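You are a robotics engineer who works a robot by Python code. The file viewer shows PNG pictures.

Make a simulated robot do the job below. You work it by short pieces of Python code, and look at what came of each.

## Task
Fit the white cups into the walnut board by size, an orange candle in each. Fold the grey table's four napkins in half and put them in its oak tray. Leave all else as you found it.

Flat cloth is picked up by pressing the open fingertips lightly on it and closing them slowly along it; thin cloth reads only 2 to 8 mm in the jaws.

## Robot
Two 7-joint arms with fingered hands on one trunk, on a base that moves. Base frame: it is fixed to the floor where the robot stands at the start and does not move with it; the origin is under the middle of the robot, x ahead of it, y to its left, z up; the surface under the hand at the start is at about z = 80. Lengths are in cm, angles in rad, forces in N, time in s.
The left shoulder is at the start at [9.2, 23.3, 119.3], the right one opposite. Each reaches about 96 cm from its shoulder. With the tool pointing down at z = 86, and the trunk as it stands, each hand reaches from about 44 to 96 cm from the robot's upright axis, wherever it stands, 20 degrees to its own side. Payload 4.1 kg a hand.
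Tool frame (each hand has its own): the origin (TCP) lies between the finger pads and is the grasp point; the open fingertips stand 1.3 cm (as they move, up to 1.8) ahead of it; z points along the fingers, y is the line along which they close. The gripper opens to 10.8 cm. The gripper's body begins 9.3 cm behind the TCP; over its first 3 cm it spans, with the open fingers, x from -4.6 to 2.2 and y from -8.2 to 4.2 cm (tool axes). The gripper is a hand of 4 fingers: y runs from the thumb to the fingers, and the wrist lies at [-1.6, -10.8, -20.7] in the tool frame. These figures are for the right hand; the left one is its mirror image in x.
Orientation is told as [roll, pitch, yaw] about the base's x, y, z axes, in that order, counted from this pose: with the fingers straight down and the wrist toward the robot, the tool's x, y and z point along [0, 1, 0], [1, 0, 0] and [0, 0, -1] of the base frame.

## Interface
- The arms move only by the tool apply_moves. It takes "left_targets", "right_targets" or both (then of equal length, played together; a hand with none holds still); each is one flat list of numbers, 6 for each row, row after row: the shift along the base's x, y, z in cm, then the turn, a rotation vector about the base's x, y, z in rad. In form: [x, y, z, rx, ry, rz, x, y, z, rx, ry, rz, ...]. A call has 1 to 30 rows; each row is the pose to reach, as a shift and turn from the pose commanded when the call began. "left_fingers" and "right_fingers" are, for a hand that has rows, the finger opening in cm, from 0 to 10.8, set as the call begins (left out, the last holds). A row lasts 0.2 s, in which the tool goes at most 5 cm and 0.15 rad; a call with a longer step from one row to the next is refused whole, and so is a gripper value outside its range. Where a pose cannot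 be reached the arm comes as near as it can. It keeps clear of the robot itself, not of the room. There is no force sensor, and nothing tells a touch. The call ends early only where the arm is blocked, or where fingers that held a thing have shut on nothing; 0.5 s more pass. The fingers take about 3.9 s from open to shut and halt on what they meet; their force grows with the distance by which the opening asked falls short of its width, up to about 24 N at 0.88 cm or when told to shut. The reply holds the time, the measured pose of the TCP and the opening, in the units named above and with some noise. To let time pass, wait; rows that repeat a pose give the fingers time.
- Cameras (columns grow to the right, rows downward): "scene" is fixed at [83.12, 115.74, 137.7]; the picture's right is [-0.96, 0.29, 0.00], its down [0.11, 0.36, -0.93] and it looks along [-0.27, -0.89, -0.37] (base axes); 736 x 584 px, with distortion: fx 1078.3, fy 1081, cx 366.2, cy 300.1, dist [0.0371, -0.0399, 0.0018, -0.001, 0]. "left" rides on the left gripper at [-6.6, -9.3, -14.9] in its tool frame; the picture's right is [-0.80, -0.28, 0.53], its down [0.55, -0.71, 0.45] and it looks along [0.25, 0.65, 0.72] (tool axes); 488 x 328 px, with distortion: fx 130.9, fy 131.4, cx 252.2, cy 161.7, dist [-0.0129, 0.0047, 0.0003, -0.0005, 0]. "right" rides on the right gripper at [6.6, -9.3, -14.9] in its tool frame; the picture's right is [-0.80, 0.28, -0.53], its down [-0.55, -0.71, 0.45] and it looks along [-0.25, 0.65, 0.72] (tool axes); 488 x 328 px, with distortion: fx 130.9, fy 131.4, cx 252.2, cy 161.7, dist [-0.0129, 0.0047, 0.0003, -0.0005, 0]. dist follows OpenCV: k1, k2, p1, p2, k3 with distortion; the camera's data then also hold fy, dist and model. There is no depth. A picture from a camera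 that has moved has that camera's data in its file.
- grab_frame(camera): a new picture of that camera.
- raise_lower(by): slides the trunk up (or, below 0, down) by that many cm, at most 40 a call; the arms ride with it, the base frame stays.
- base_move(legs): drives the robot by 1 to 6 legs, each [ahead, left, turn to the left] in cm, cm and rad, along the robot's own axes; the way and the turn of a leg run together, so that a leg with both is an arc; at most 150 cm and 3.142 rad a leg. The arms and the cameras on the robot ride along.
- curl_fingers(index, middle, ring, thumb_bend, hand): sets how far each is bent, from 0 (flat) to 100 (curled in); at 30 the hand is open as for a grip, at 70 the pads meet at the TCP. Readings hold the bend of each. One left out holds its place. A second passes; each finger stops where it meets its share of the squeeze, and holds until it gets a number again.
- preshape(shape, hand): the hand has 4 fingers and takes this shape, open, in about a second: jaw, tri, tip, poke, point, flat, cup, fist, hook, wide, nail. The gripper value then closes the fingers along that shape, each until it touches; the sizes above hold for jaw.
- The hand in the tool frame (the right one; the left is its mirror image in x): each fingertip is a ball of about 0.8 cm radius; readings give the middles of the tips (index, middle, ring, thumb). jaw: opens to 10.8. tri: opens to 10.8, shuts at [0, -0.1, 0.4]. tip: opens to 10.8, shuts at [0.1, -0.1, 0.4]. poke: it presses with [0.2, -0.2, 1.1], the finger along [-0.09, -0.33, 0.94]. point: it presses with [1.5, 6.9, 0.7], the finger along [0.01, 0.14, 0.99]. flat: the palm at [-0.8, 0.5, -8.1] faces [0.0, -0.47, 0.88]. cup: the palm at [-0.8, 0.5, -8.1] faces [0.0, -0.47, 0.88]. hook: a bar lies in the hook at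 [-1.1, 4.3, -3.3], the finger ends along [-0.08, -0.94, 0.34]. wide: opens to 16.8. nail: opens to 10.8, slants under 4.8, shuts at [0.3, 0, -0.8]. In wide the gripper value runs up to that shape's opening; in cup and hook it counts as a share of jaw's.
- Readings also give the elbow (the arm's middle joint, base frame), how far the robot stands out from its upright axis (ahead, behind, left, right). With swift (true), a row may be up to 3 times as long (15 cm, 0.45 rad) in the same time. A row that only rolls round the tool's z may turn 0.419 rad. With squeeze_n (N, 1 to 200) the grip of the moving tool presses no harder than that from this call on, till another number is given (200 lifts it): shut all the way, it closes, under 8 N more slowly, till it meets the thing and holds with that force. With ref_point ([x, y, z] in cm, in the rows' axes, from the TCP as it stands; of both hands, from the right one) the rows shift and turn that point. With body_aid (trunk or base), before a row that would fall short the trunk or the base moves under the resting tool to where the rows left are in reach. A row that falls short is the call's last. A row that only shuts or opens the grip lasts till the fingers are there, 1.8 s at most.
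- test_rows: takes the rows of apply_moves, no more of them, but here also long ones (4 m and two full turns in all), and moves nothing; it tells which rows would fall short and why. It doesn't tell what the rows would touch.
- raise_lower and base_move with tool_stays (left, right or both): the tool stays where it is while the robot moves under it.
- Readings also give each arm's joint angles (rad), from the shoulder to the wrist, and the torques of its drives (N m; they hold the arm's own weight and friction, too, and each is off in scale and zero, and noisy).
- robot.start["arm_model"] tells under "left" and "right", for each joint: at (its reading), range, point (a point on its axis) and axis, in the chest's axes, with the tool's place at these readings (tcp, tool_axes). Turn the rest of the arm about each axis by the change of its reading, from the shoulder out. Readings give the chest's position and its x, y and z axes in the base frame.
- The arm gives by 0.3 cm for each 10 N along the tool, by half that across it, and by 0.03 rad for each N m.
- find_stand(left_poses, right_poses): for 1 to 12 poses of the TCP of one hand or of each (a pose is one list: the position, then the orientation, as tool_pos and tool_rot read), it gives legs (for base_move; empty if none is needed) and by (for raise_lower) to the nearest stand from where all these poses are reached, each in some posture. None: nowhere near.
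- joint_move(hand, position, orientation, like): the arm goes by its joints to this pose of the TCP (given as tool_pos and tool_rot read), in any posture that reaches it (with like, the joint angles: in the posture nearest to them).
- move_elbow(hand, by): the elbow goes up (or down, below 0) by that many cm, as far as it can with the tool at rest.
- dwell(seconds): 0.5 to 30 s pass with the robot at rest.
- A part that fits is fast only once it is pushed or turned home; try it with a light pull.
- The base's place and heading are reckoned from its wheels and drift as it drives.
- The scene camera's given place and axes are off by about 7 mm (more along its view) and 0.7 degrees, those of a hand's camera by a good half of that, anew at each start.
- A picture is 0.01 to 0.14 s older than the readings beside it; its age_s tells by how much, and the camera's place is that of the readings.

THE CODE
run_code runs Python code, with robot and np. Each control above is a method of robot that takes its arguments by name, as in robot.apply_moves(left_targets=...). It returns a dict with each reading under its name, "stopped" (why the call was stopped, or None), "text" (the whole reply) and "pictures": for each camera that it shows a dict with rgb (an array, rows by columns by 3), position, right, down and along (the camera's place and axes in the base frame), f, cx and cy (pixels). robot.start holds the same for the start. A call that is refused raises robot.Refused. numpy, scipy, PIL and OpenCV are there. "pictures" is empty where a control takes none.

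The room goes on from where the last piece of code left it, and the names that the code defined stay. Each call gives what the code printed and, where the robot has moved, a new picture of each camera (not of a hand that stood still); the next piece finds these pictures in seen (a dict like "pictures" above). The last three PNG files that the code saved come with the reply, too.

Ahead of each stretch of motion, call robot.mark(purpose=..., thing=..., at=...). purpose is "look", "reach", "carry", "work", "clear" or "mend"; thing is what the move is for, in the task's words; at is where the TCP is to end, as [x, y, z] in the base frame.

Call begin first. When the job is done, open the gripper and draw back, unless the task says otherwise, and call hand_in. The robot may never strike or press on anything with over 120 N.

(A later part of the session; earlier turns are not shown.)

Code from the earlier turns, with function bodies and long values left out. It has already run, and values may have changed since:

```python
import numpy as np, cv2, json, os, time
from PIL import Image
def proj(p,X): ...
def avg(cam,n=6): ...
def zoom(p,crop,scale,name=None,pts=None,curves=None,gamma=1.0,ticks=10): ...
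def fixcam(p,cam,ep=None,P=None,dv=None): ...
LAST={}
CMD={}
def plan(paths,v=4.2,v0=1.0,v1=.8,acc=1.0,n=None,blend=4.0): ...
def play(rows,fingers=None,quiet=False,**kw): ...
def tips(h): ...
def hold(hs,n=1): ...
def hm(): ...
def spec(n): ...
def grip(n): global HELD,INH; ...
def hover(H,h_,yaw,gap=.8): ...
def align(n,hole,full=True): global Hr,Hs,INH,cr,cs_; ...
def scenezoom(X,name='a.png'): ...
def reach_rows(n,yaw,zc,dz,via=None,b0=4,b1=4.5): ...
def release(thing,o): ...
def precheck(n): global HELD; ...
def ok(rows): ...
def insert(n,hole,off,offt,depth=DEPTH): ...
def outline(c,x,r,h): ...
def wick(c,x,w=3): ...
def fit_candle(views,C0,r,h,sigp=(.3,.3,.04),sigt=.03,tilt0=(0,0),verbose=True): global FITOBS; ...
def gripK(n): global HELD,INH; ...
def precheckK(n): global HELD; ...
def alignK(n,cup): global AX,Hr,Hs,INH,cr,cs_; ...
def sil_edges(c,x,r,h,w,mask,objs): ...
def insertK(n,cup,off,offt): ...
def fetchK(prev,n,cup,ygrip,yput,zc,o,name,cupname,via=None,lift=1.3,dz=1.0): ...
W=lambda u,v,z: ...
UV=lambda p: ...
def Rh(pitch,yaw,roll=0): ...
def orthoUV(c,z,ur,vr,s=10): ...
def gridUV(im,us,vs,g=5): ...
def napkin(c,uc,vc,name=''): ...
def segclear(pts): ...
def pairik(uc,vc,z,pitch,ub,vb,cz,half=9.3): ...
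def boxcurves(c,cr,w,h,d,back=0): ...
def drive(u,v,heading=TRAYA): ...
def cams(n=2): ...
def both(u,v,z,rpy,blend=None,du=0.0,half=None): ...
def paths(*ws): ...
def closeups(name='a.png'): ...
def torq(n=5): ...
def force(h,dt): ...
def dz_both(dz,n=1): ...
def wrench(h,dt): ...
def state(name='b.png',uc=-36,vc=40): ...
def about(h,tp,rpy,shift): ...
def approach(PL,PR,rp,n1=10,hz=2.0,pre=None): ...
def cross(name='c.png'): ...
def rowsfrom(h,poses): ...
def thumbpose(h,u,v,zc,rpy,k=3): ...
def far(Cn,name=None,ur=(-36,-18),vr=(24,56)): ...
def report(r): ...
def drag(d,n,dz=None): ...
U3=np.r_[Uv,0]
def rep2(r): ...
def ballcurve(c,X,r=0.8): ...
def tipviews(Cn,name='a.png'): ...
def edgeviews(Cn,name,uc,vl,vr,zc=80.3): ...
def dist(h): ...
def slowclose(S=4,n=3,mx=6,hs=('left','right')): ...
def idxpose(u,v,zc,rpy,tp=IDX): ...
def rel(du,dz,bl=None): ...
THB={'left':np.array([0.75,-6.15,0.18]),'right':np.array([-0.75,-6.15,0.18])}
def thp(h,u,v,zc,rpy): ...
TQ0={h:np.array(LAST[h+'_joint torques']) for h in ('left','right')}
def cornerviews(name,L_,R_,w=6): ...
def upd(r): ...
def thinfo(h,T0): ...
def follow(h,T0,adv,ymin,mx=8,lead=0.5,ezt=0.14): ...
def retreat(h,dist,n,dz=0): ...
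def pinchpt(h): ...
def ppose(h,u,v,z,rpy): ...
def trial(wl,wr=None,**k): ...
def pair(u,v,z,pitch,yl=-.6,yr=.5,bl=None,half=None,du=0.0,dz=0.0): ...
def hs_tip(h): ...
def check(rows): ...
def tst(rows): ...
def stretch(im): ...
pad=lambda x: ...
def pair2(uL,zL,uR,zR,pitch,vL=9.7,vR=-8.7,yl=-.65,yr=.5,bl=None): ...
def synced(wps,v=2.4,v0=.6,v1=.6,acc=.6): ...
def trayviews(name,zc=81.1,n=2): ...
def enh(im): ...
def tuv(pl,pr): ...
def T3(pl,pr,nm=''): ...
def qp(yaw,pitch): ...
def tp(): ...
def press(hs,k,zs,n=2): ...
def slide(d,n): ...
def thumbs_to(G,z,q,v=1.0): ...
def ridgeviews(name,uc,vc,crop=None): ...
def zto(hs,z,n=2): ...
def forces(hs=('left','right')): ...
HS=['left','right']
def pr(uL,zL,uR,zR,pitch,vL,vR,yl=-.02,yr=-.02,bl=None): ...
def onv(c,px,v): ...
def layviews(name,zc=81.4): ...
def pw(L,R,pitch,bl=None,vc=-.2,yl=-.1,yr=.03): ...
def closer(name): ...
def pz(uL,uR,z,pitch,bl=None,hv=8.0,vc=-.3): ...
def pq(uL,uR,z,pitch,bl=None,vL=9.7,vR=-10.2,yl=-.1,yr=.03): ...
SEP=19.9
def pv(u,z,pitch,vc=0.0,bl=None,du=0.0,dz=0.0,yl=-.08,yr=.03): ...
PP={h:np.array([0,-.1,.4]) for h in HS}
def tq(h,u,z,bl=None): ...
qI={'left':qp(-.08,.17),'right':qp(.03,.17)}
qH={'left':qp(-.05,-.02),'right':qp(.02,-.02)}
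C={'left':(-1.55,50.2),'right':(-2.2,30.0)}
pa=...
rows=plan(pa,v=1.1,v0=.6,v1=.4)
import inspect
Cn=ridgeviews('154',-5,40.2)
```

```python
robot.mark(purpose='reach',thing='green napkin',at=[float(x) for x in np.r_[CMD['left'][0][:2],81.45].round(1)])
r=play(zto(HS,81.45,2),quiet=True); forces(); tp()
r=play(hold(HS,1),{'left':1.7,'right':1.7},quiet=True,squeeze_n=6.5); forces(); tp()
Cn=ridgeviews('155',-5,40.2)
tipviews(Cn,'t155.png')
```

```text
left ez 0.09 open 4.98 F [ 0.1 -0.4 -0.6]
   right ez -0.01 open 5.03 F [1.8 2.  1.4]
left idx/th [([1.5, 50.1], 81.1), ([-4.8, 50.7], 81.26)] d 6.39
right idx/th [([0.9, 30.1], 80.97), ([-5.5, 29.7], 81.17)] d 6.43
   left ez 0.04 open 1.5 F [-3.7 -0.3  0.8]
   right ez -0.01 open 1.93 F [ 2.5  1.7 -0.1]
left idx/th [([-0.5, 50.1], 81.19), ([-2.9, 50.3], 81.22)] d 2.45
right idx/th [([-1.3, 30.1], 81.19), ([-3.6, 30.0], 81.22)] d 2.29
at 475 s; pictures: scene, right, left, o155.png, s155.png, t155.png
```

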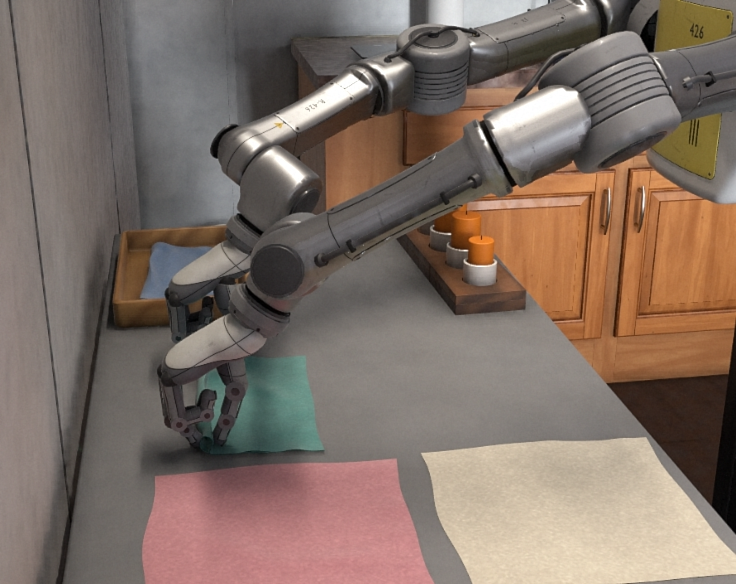

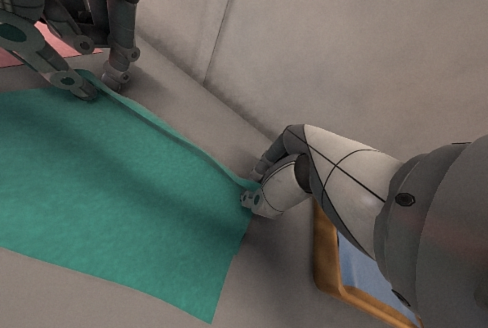

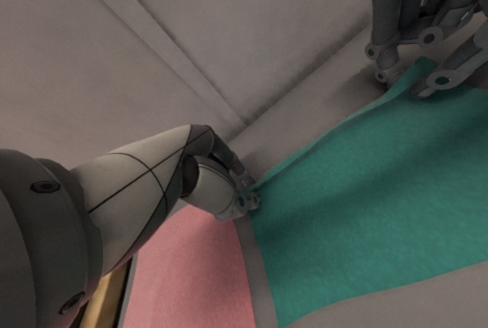

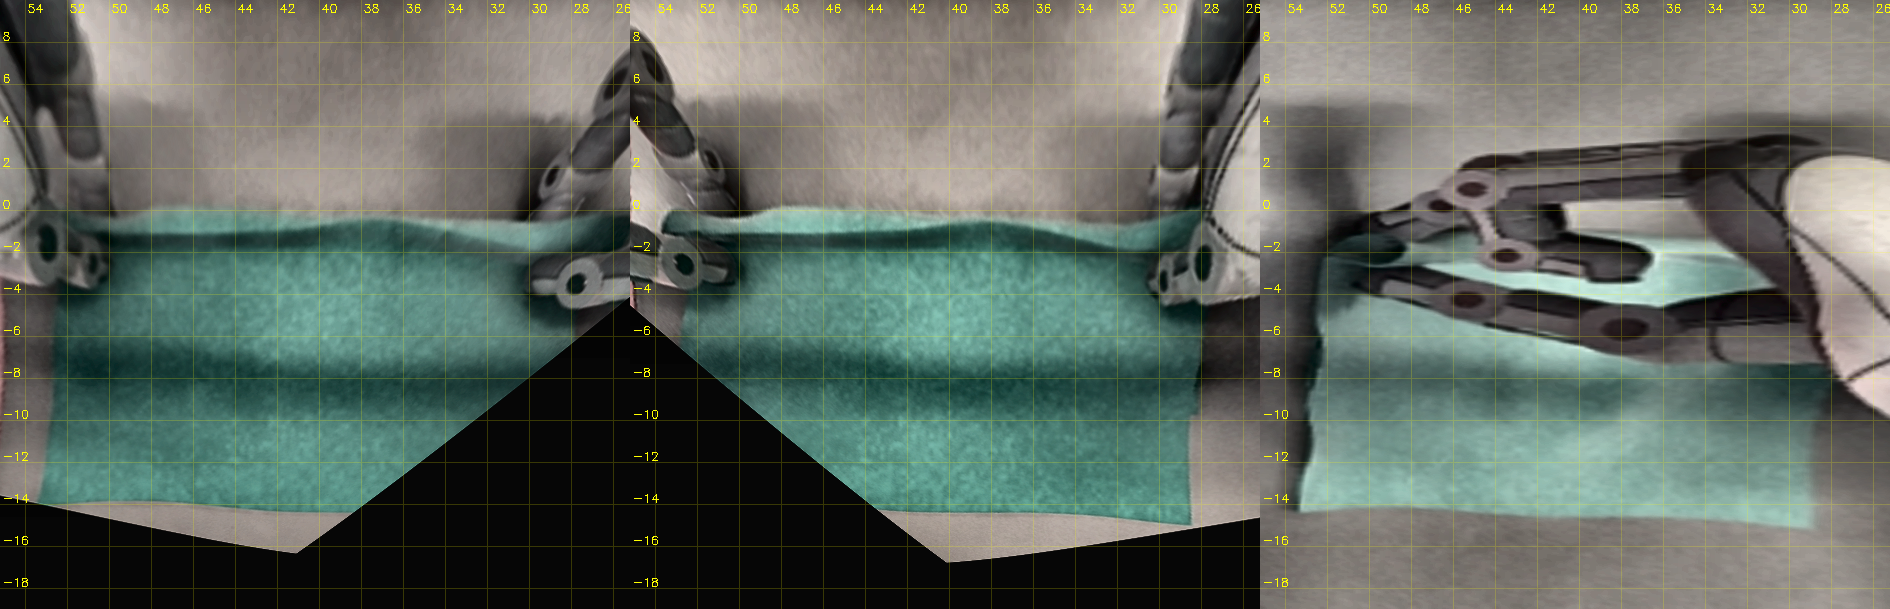

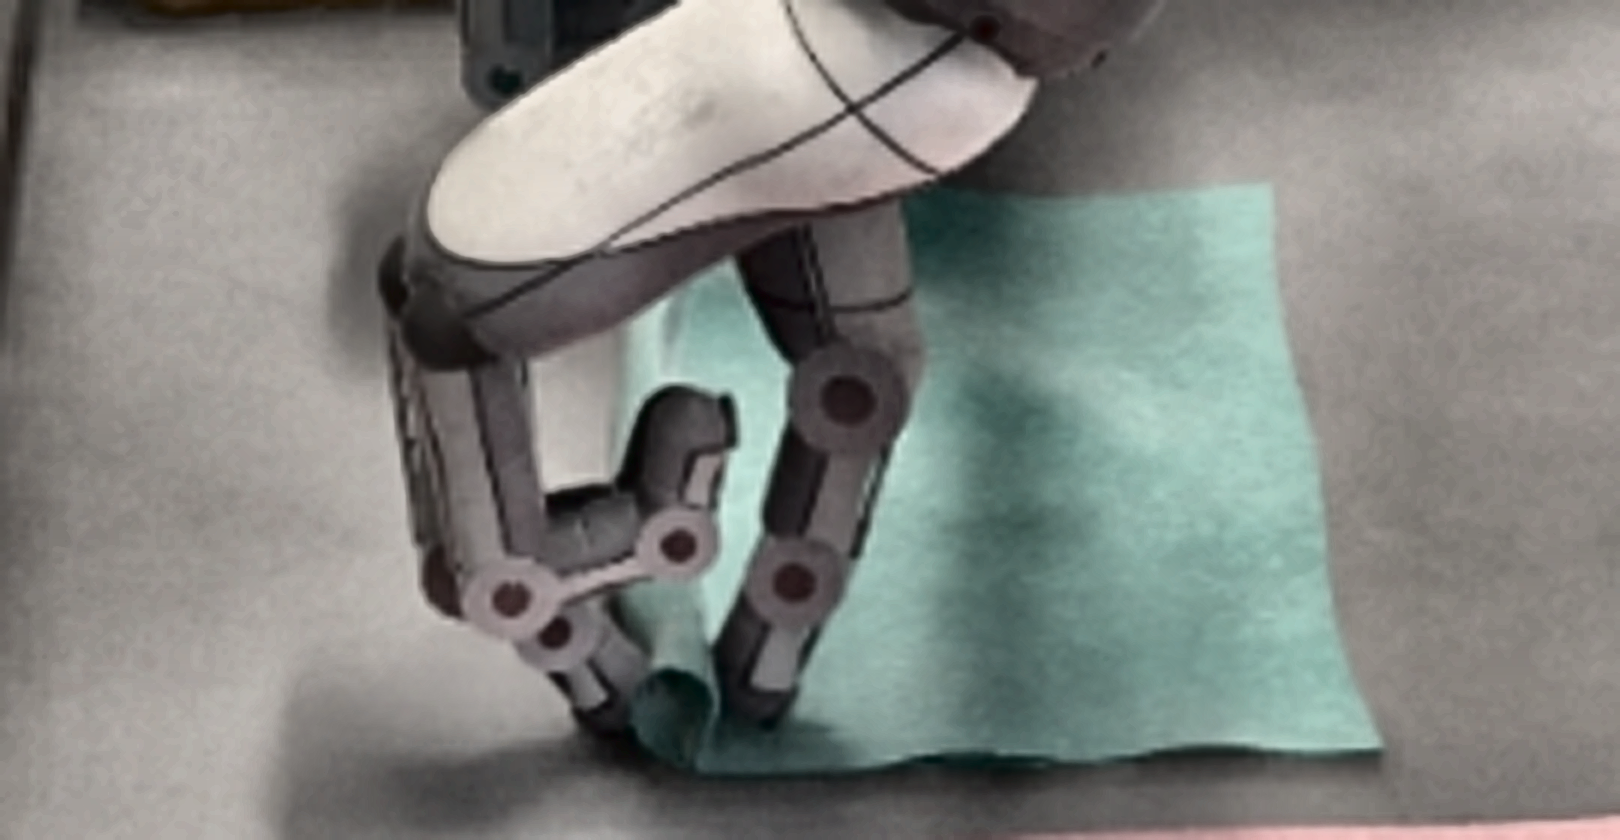

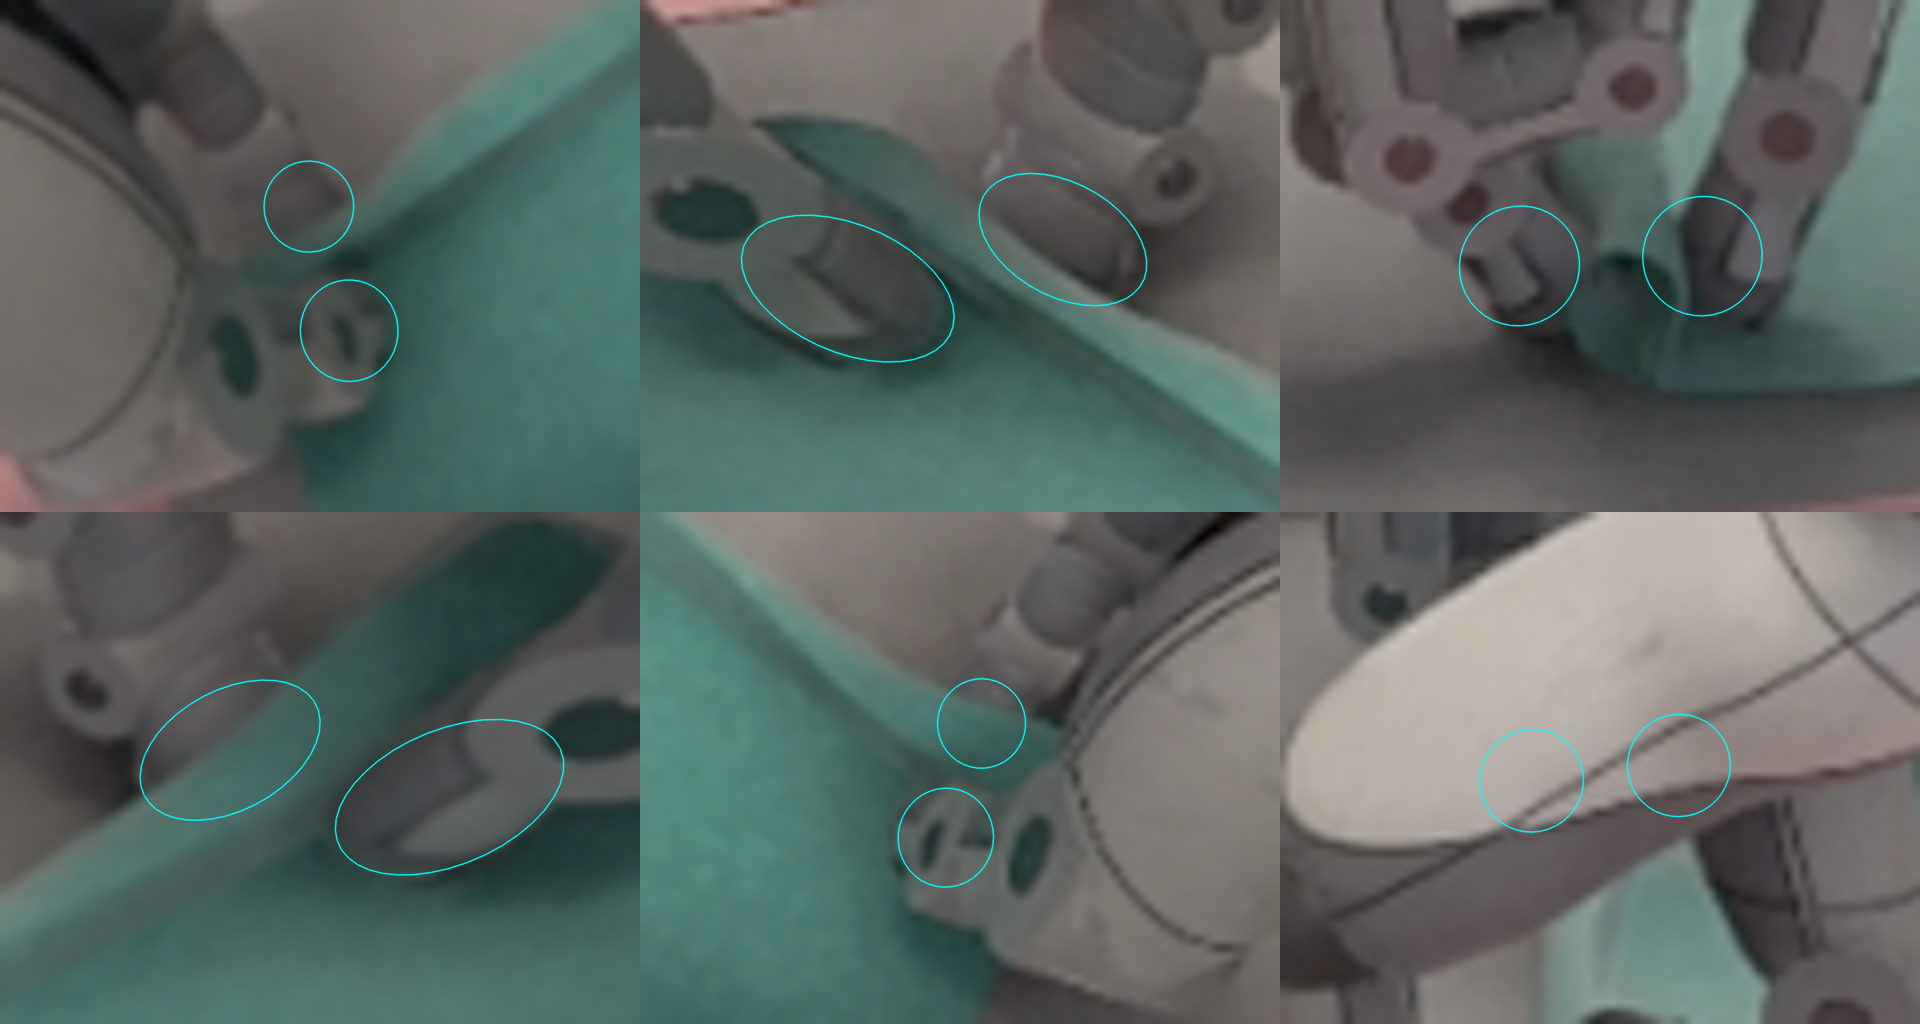

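```python
r=play(zto(HS,81.36,1),{'left':0,'right':0},quiet=True,squeeze_n=6.5); forces(); tp()
Cn=ridgeviews('156',-5,40.2)
tipviews(Cn,'t156.png')
```

```text
left ez 0.11 open 0.97 F [-3.5 -0.3  2. ]
   right ez 0.05 open 1.06 F [-0.4  0.   2.7]
left idx/th [([-0.9, 50.0], 81.19), ([-2.5, 50.2], 81.3)] d 1.69
right idx/th [([-1.6, 30.2], 81.12), ([-3.3, 30.1], 81.24)] d 1.74
at 476 s; pictures: scene, right, left, o156.png, s156.png, t156.png
```

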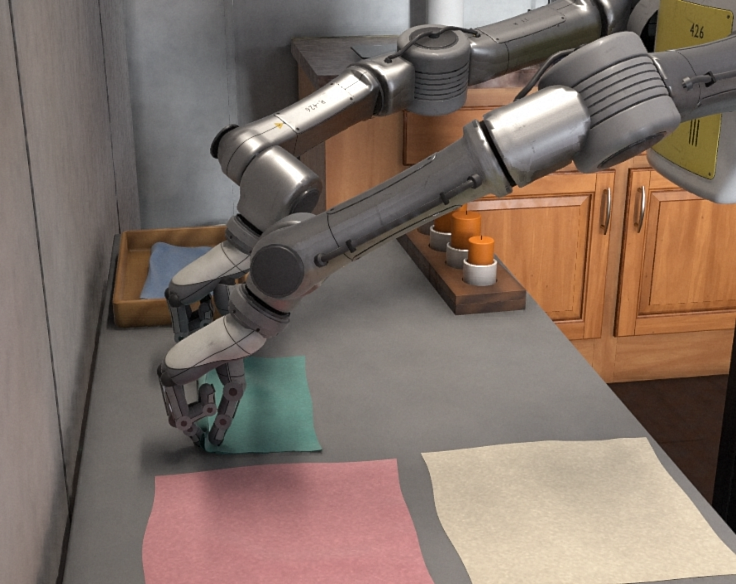

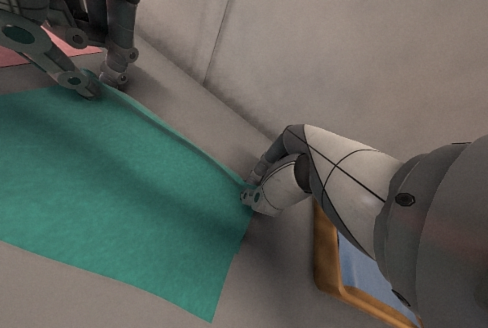

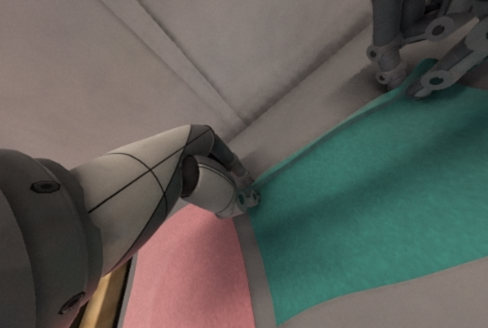

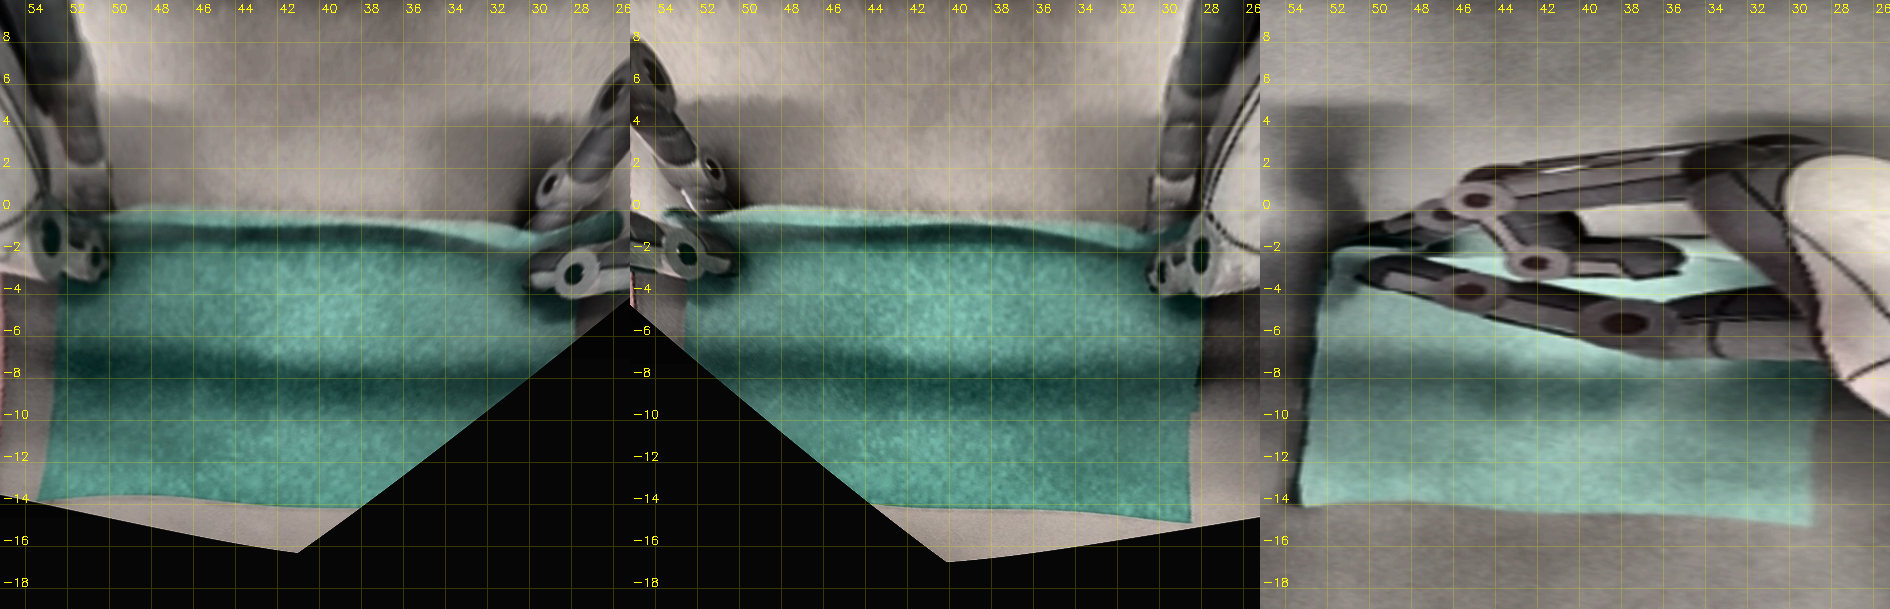

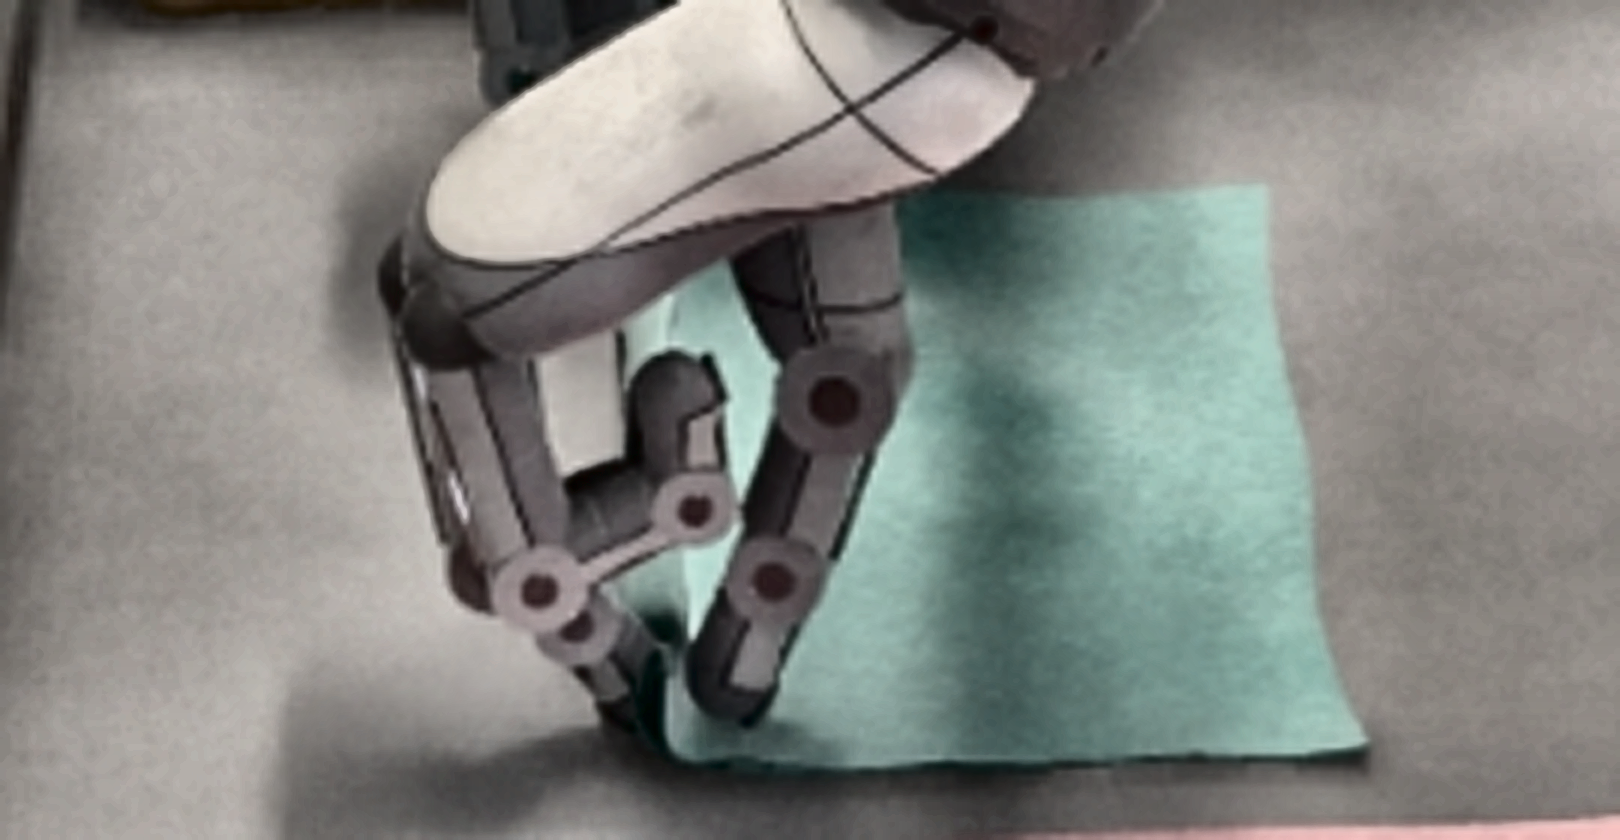

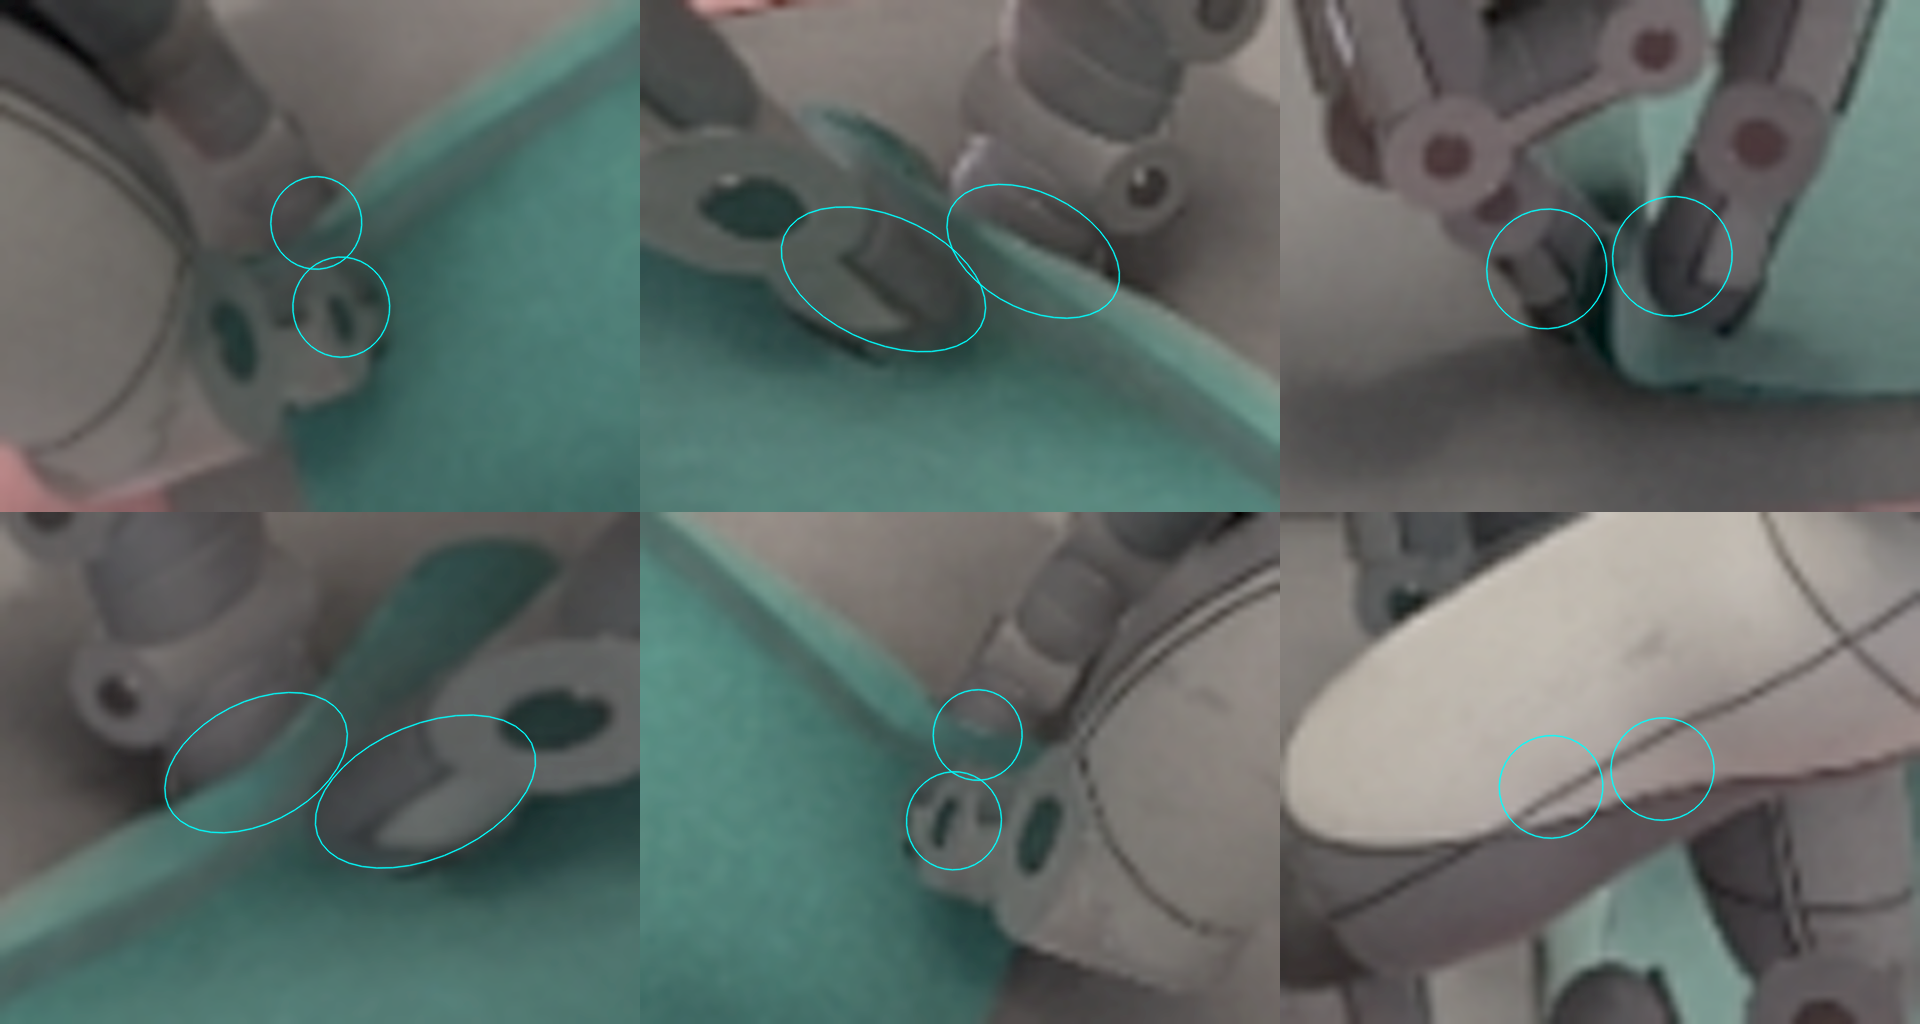

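```python
PP={h:pinchpt(h) for h in HS}; print(PP)
pc={h:tips(h)[[0,3]].mean(0) for h in HS}; print({h:UV(pc[h][:2]).round(2) for h in HS})
SEP=float(UV(pc['left'][:2])[1]-UV(pc['right'][:2])[1]); vc=float((UV(pc['left'][:2])[1]+UV(pc['right'][:2])[1])/2); print(SEP,vc)
wps=[pw((-2.6,84.5),(-3.3,84.5),0.0,bl=2,vc=vc,yl=-.05,yr=.02),pw((-7.5,97),(-7.5,97),0.0,vc=vc-1,yl=-.05,yr=.02)]
rows=synced(wps,v=2.4,v0=.5,v1=.6)
if tst(rows):
    check(rows)
    robot.mark(purpose='carry',thing='green napkin',at=[float(x) for x in wps[-1]['left'][0].round(1)])
    r=play(rows,{'left':0,'right':0},quiet=True,squeeze_n=10); tp()
    c=fixcam(avg('scene',6),'scene')
    p=proj(c,W(-7.5,51.5,90)).astype(int); print(p)
    Image.fromarray(enh(zoom(c,(p[0]-70,p[1]-95,p[0]+70,p[1]+105),6,None,gamma=.8,ticks=10))).save('s157.png')
```

```text
{'left': array([-0.125, -0.125,  0.225]), 'right': array([ 0.145, -0.19 ,  0.235])}
{'left': array([-1.69, 50.08]), 'right': array([-2.45, 30.17])}
19.913697980012422 40.126457821479065
10 every row is in reach
{'left': 'umax 3.3 rim 28.7 cand 33.1', 'right': 'umax 2.7 rim 10.7 cand 22.7'} cams 7.6
left idx/th [([-6.8, 49.1], 97.01), ([-8.2, 49.2], 97.13)] d 1.43
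right idx/th [([-6.9, 29.2], 97.01), ([-8.3, 29.1], 97.07)] d 1.41
[255 364]
at 479 s; pictures: scene, right, left, s157.png
```

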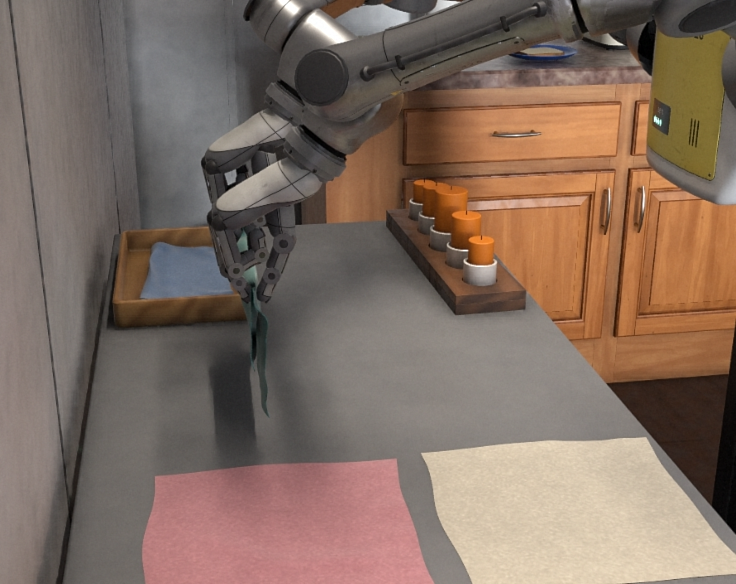

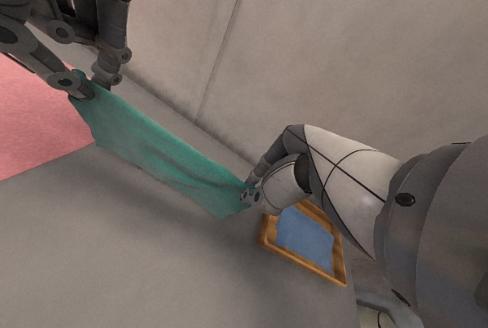

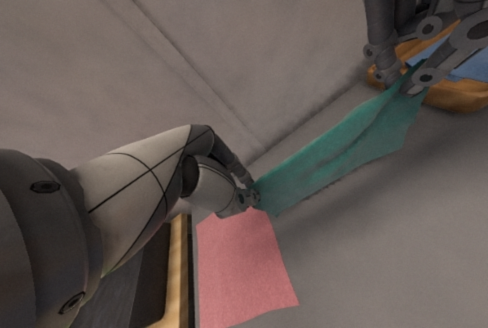

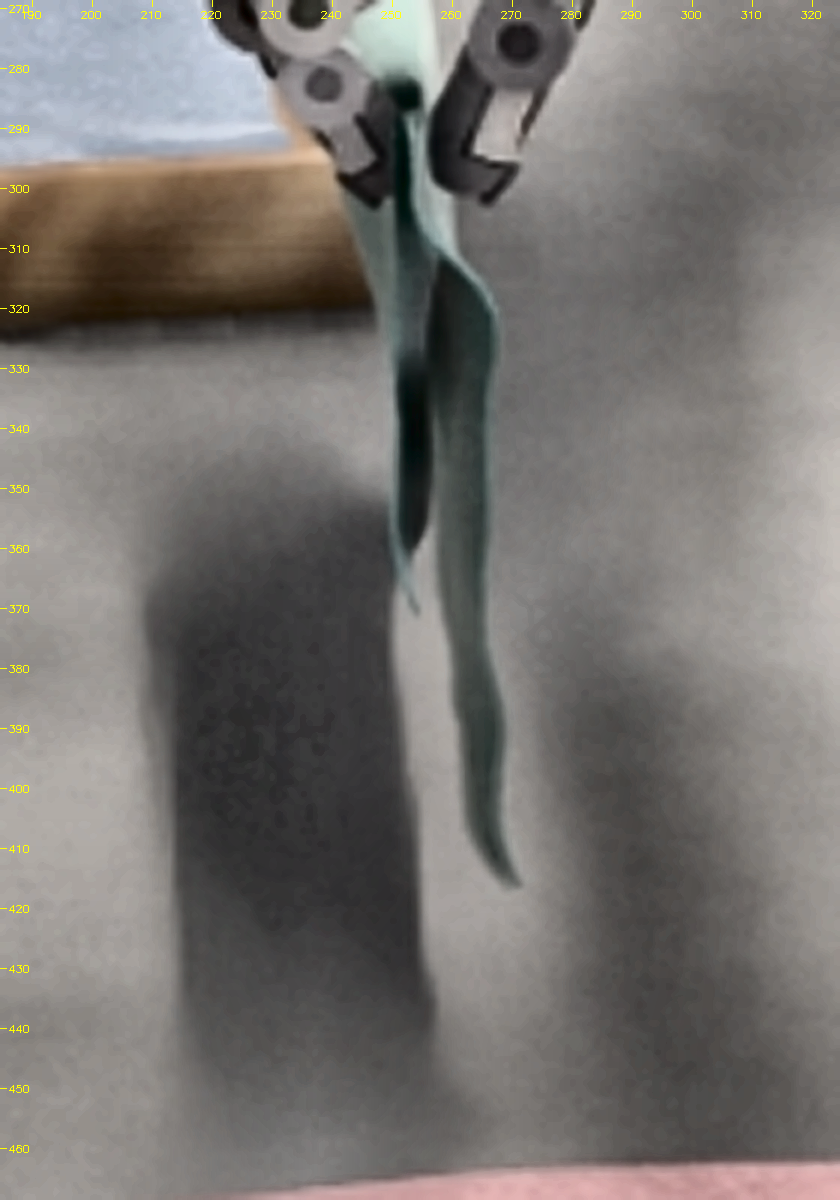

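```python
for nm,px in (('crest',(252,284)),('far corner',(254,371)),('near corner',(271.3,416.3))):
    print(nm,[onv(c,px,v) for v in (51.5,52.5)])
print(proj(c,W(-7.5,27,88)),proj(c,W(-7.5,27,84)))
Cn=cams(4)
Image.fromarray(np.concatenate([enh(zoom(Cn['left'],(240,50,440,230),5,None,gamma=.8)),enh(zoom(Cn['right'],(60,50,260,230),5,None,gamma=.8))],1)).save('h157.png')
```

```text
crest [array([-7.45, 51.5 , 99.03]), array([-7.4 , 52.5 , 99.41])]
far corner [array([-7.3 , 51.5 , 89.26]), array([-7.25, 52.5 , 89.74])]
near corner [array([-8.96, 51.5 , 83.77]), array([-8.89, 52.5 , 84.3 ])]
[242.11826762 297.41008958] [243.38040204 326.55894123]
at 480 s; pictures: h157.png
```

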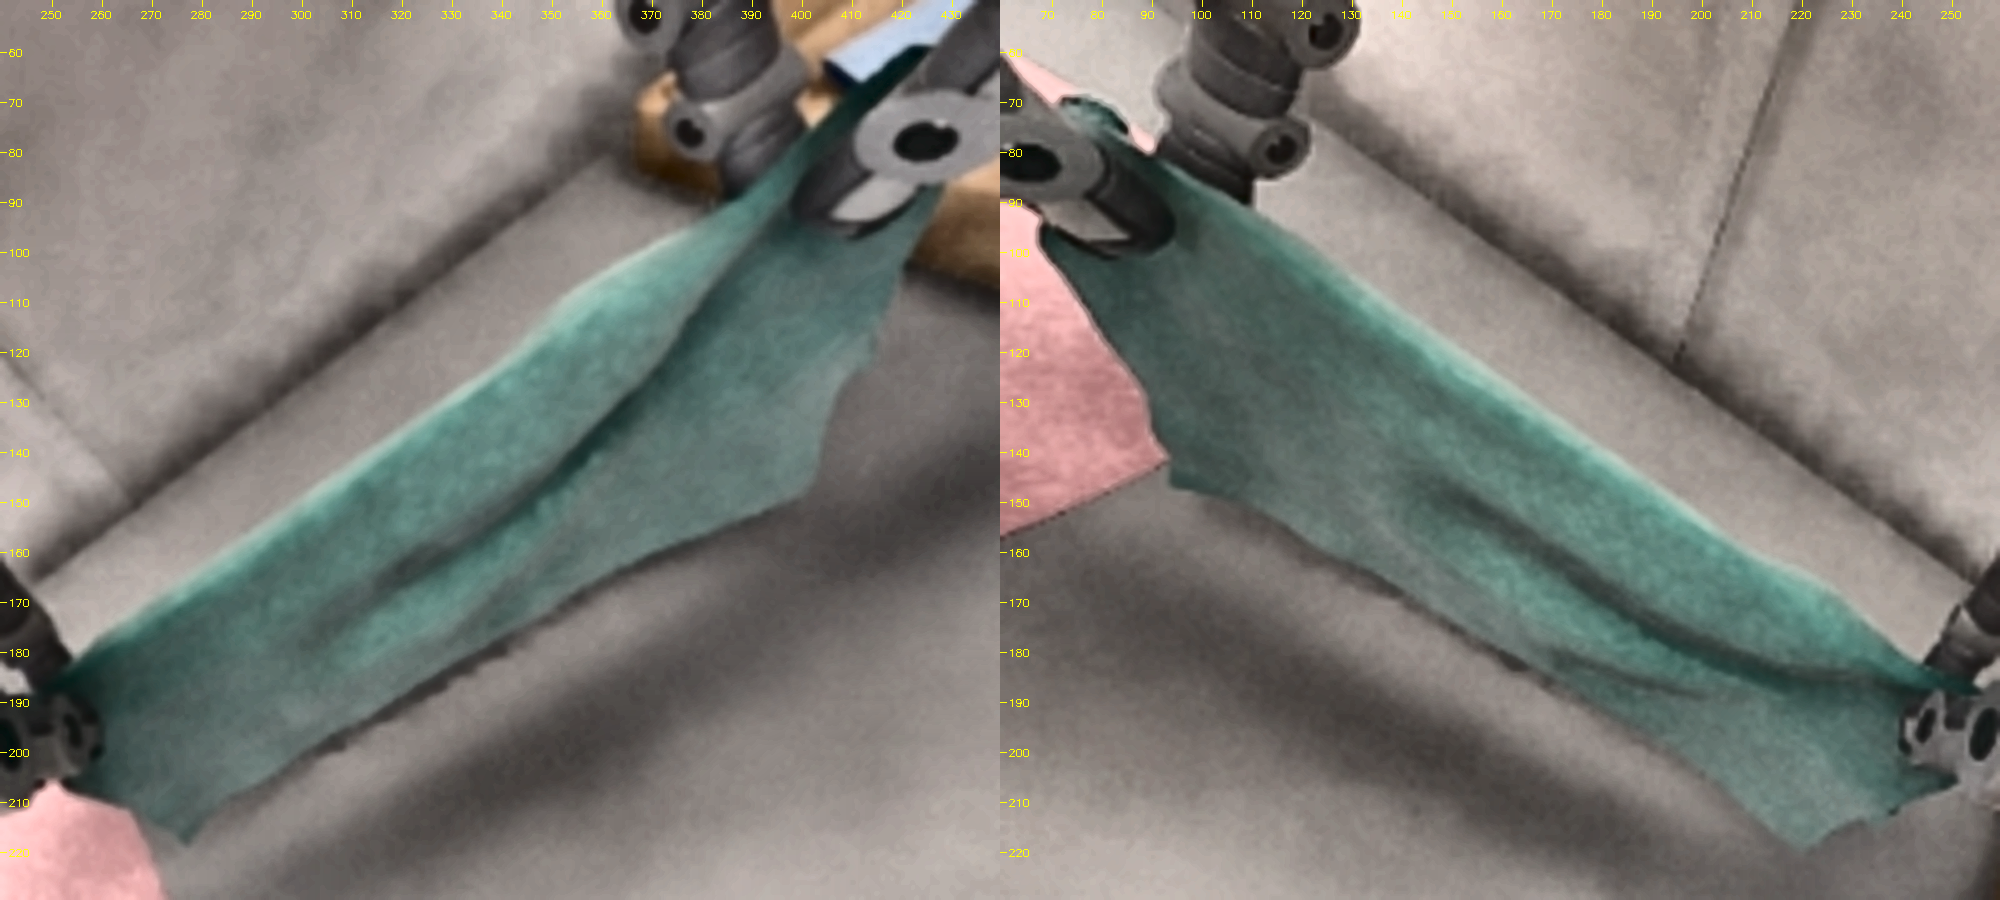

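```python
import time, shutil
print(shutil.which('gcc'), shutil.which('cc'))
LC=1.55; NP_=17
def sim2(x0,ctrl,T,kb,mu=1.0,mucc=1.0,mub=1.5,th=.3,dt=1e-3,damp=6.,floor=0.,rec=.1):
    """x0 (B,17,2); ctrl(t)-> caps (B,K,2,2), pins list[(s(B),pos(B,2),on(B))]"""
    x=x0.copy(); v=np.zeros_like(x); B=len(x); ar=np.arange(B); out=[]
    I,J=np.meshgrid(np.arange(NP_),np.arange(NP_-1),indexing='ij'); okp=(I!=J)&(I!=J+1)
    cprev=ctrl(0)[0]; kb=np.broadcast_to(kb,(B,))[:,None,None]
    for n in range(int(round(T/dt))+1):
        t=n*dt; caps,pins=ctrl(t)
        d2=x[:,:-2]-2*x[:,1:-1]+x[:,2:]; f=np.zeros_like(x); f[:,:-2]-=d2; f[:,1:-1]+=2*d2; f[:,2:]-=d2
        a=f*kb; a[:,:,1]-=981; v=(v+dt*a)*(1-damp*dt); xp=x; x=x+dt*v
        for it in range(2):
            for o in (0,1):
                d=x[:,o+1::2]-x[:,o:-1:2]; L=np.linalg.norm(d,axis=2,keepdims=True); cdx=.5*(L-LC)*d/L
                x[:,o:-1:2]+=cdx; x[:,o+1::2]-=cdx
            for s,p,on in pins:
                i=np.minimum(s.astype(int),15); w=(s-i)[:,None]; e=(p-(x[ar,i]*(1-w)+x[ar,i+1]*w))*on[:,None]/((1-w)**2+w**2)
                x[ar,i]+=e*(1-w); x[ar,i+1]+=e*w
        A=x[:,:-1]; D=x[:,1:]-A; DD=(D*D).sum(2)
        R_=x[:,:,None]-A[:,None]; w=np.clip((R_*D[:,None]).sum(3)/DD[:,None],0,1); E=R_-w[...,None]*D[:,None]; dd=np.sqrt((E*E).sum(3))+1e-9
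        b,i,j=np.nonzero((dd<th)&okp)
        if len(b):
            ww=w[b,i,j][:,None]; nn=E[b,i,j]/dd[b,i,j][:,None]; pen=(th-dd[b,i,j])[:,None]*.6; m=x-xp
            rel=m[b,i]-(m[b,j]*(1-ww)+m[b,j+1]*ww); tg=rel-(rel*nn).sum(1,keepdims=True)*nn; tl=np.linalg.norm(tg,axis=1,keepdims=True)+1e-12
            cr=(nn*pen-tg*np.minimum(.6,mucc*pen/tl))/(1+(1-ww)**2+ww**2)
            np.add.at(x,(b,i),cr); np.add.at(x,(b,j),-cr*(1-ww)); np.add.at(x,(b,j+1),-cr*ww)
        if caps is not None:
            A=x[:,:-1]; D=x[:,1:]-A; DD=(D*D).sum(2)
            R_=caps[:,:,None]-A[:,None]; w=np.clip((R_*D[:,None]).sum(3)/DD[:,None],0,1); E=w[...,None]*D[:,None]-R_; dd=np.sqrt((E*E).sum(3))+1e-9
            b,k,j=np.nonzero(dd<.7+th/2)
            if len(b):
                ww=w[b,k,j][:,None]; nn=E[b,k,j]/dd[b,k,j][:,None]; pen=(.7+th/2-dd[b,k,j])[:,None]*.4; m=x-xp
                rel=m[b,j]*(1-ww)+m[b,j+1]*ww-(caps-cprev)[b,k]; tg=rel-(rel*nn).sum(1,keepdims=True)*nn; tl=np.linalg.norm(tg,axis=1,keepdims=True)+1e-12
                cr=(nn*pen-tg*np.minimum(.6,mub*pen/tl))/((1-ww)**2+ww**2)
                np.add.at(x,(b,j),cr*(1-ww)); np.add.at(x,(b,j+1),cr*ww)
            cprev=caps
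        pen=np.maximum(floor+th/2-x[:,:,1],0); x[:,:,1]+=pen; dx=x[:,:,0]-xp[:,:,0]; x[:,:,0]-=np.clip(dx,-mu*pen,mu*pen)
        v=(x-xp)/dt
        if n%int(round(rec/dt))==0: out.append((t,x.copy(),None if caps is None else caps.copy()))
    return out
def draw(frames,name,xr=(-16,8),zr=(-.5,9),s=14):
    rowsI=[]
    for row in frames:
        ims=[]
        for x,cp,txt in row:
            im=np.full((int((zr[1]-zr[0])*s),int((xr[1]-xr[0])*s),3),255,np.uint8); f=lambda p:(np.c_[(p[:,0]-xr[0])*s,(zr[1]-p[:,1])*s]*16).astype(np.int32)
            cv2.polylines(im,[f(np.array([[xr[0],0],[xr[1],0]]))],False,(150,150,150),1,cv2.LINE_AA,4)
            if cp is not None:
                for q in f(cp): cv2.circle(im,tuple(int(a) for a in q),int(.7*s*16),(170,170,220),1,cv2.LINE_AA,4)
            P=f(x); cv2.polylines(im,[P],False,(0,120,90),1,cv2.LINE_AA,4)
            for k,q in enumerate(P): cv2.circle(im,tuple(int(a) for a in q),40 if k==8 else 24,(255,0,0) if k==8 else (0,0,0),-1,cv2.LINE_AA,4)
            cv2.putText(im,txt,(2,12),0,.4,(0,0,0),1); im[:,0]=200; im[0]=200; ims.append(im)
        rowsI.append(np.concatenate(ims,1))
    Image.fromarray(np.concatenate(rowsI,0)).save(name)
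# calibration: doubled cloth at rest
kbs=np.array([150,300,500,800,1200,2000.])
x0=np.zeros((len(kbs),17,2)); k=np.arange(17); x0[:,:,0]=-np.abs(k-10)*LC; x0[:,:,1]=np.where(k<10,1.2,.15); x0[:,10,1]=.7
t0=time.time(); o=sim2(x0,lambda t:(None,[]),1.5,kbs); print(time.time()-t0)
draw([[(o[-1][1][b],None,'kb %d'%kbs[b]) for b in r] for r in ((0,1),(2,3),(4,5))],'m1.png',xr=(-17,3),zr=(-.5,4),s=40)
```

```text
None None
0.3387758731842041
at 480 s; pictures: m1.png
```

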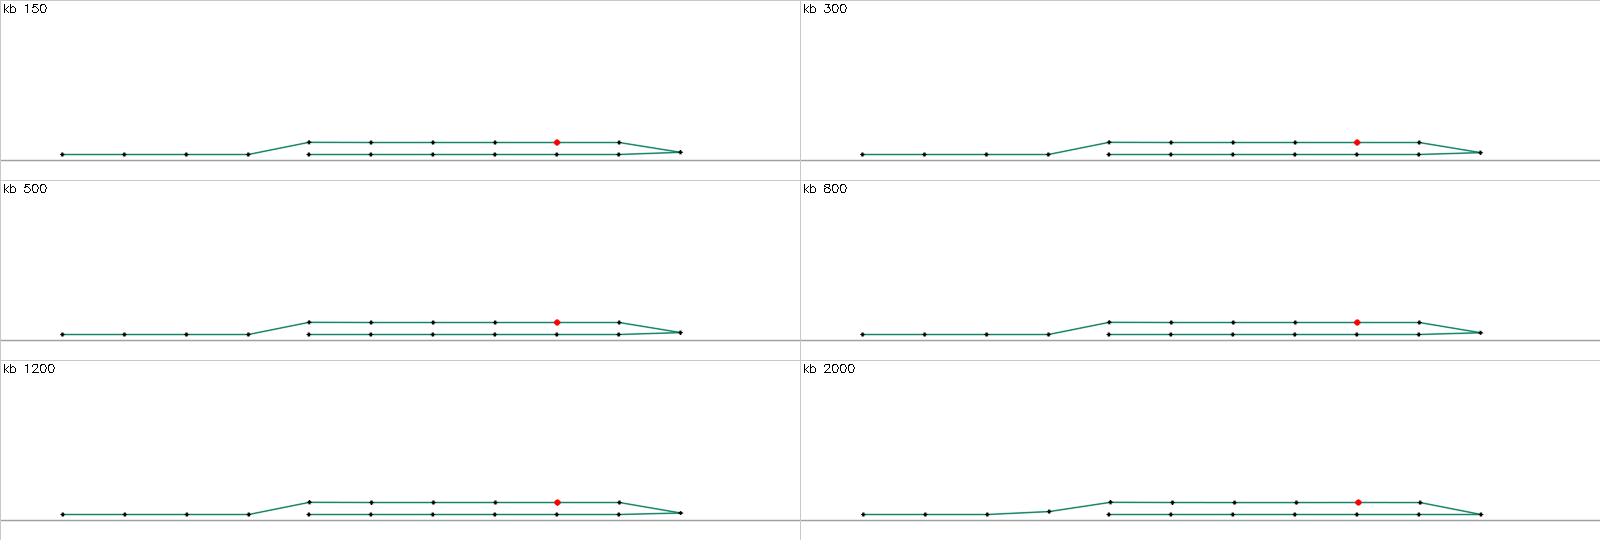

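```python
src=inspect.getsource(sim2)
src=src.replace("d2=x[:,:-2]-2*x[:,1:-1]+x[:,2:]; f=np.zeros_like(x); f[:,:-2]-=d2; f[:,1:-1]+=2*d2; f[:,2:]-=d2",
"e_=np.diff(x,axis=1); e_/=np.linalg.norm(e_,axis=2,keepdims=True); th_=np.arctan2(e_[:,:-1,0]*e_[:,1:,1]-e_[:,:-1,1]*e_[:,1:,0],(e_[:,:-1]*e_[:,1:]).sum(2))[...,None]; n_=np.stack([-e_[...,1],e_[...,0]],2); f=np.zeros_like(x); fa=-th_*n_[:,:-1]; fb=-th_*n_[:,1:]; f[:,:-2]+=fa; f[:,2:]+=fb; f[:,1:-1]-=fa+fb")
exec(src)
kbs=np.array([300,500,800,1200,2000.,3000])
o=sim2(x0,lambda t:(None,[]),1.5,kbs)
draw([[(o[-1][1][b],None,'kb %d'%kbs[b]) for b in r] for r in ((0,1),(2,3),(4,5))],'m2.png',xr=(-17,3),zr=(-.5,4),s=40)
```

```text
at 480 s; pictures: m2.png
```

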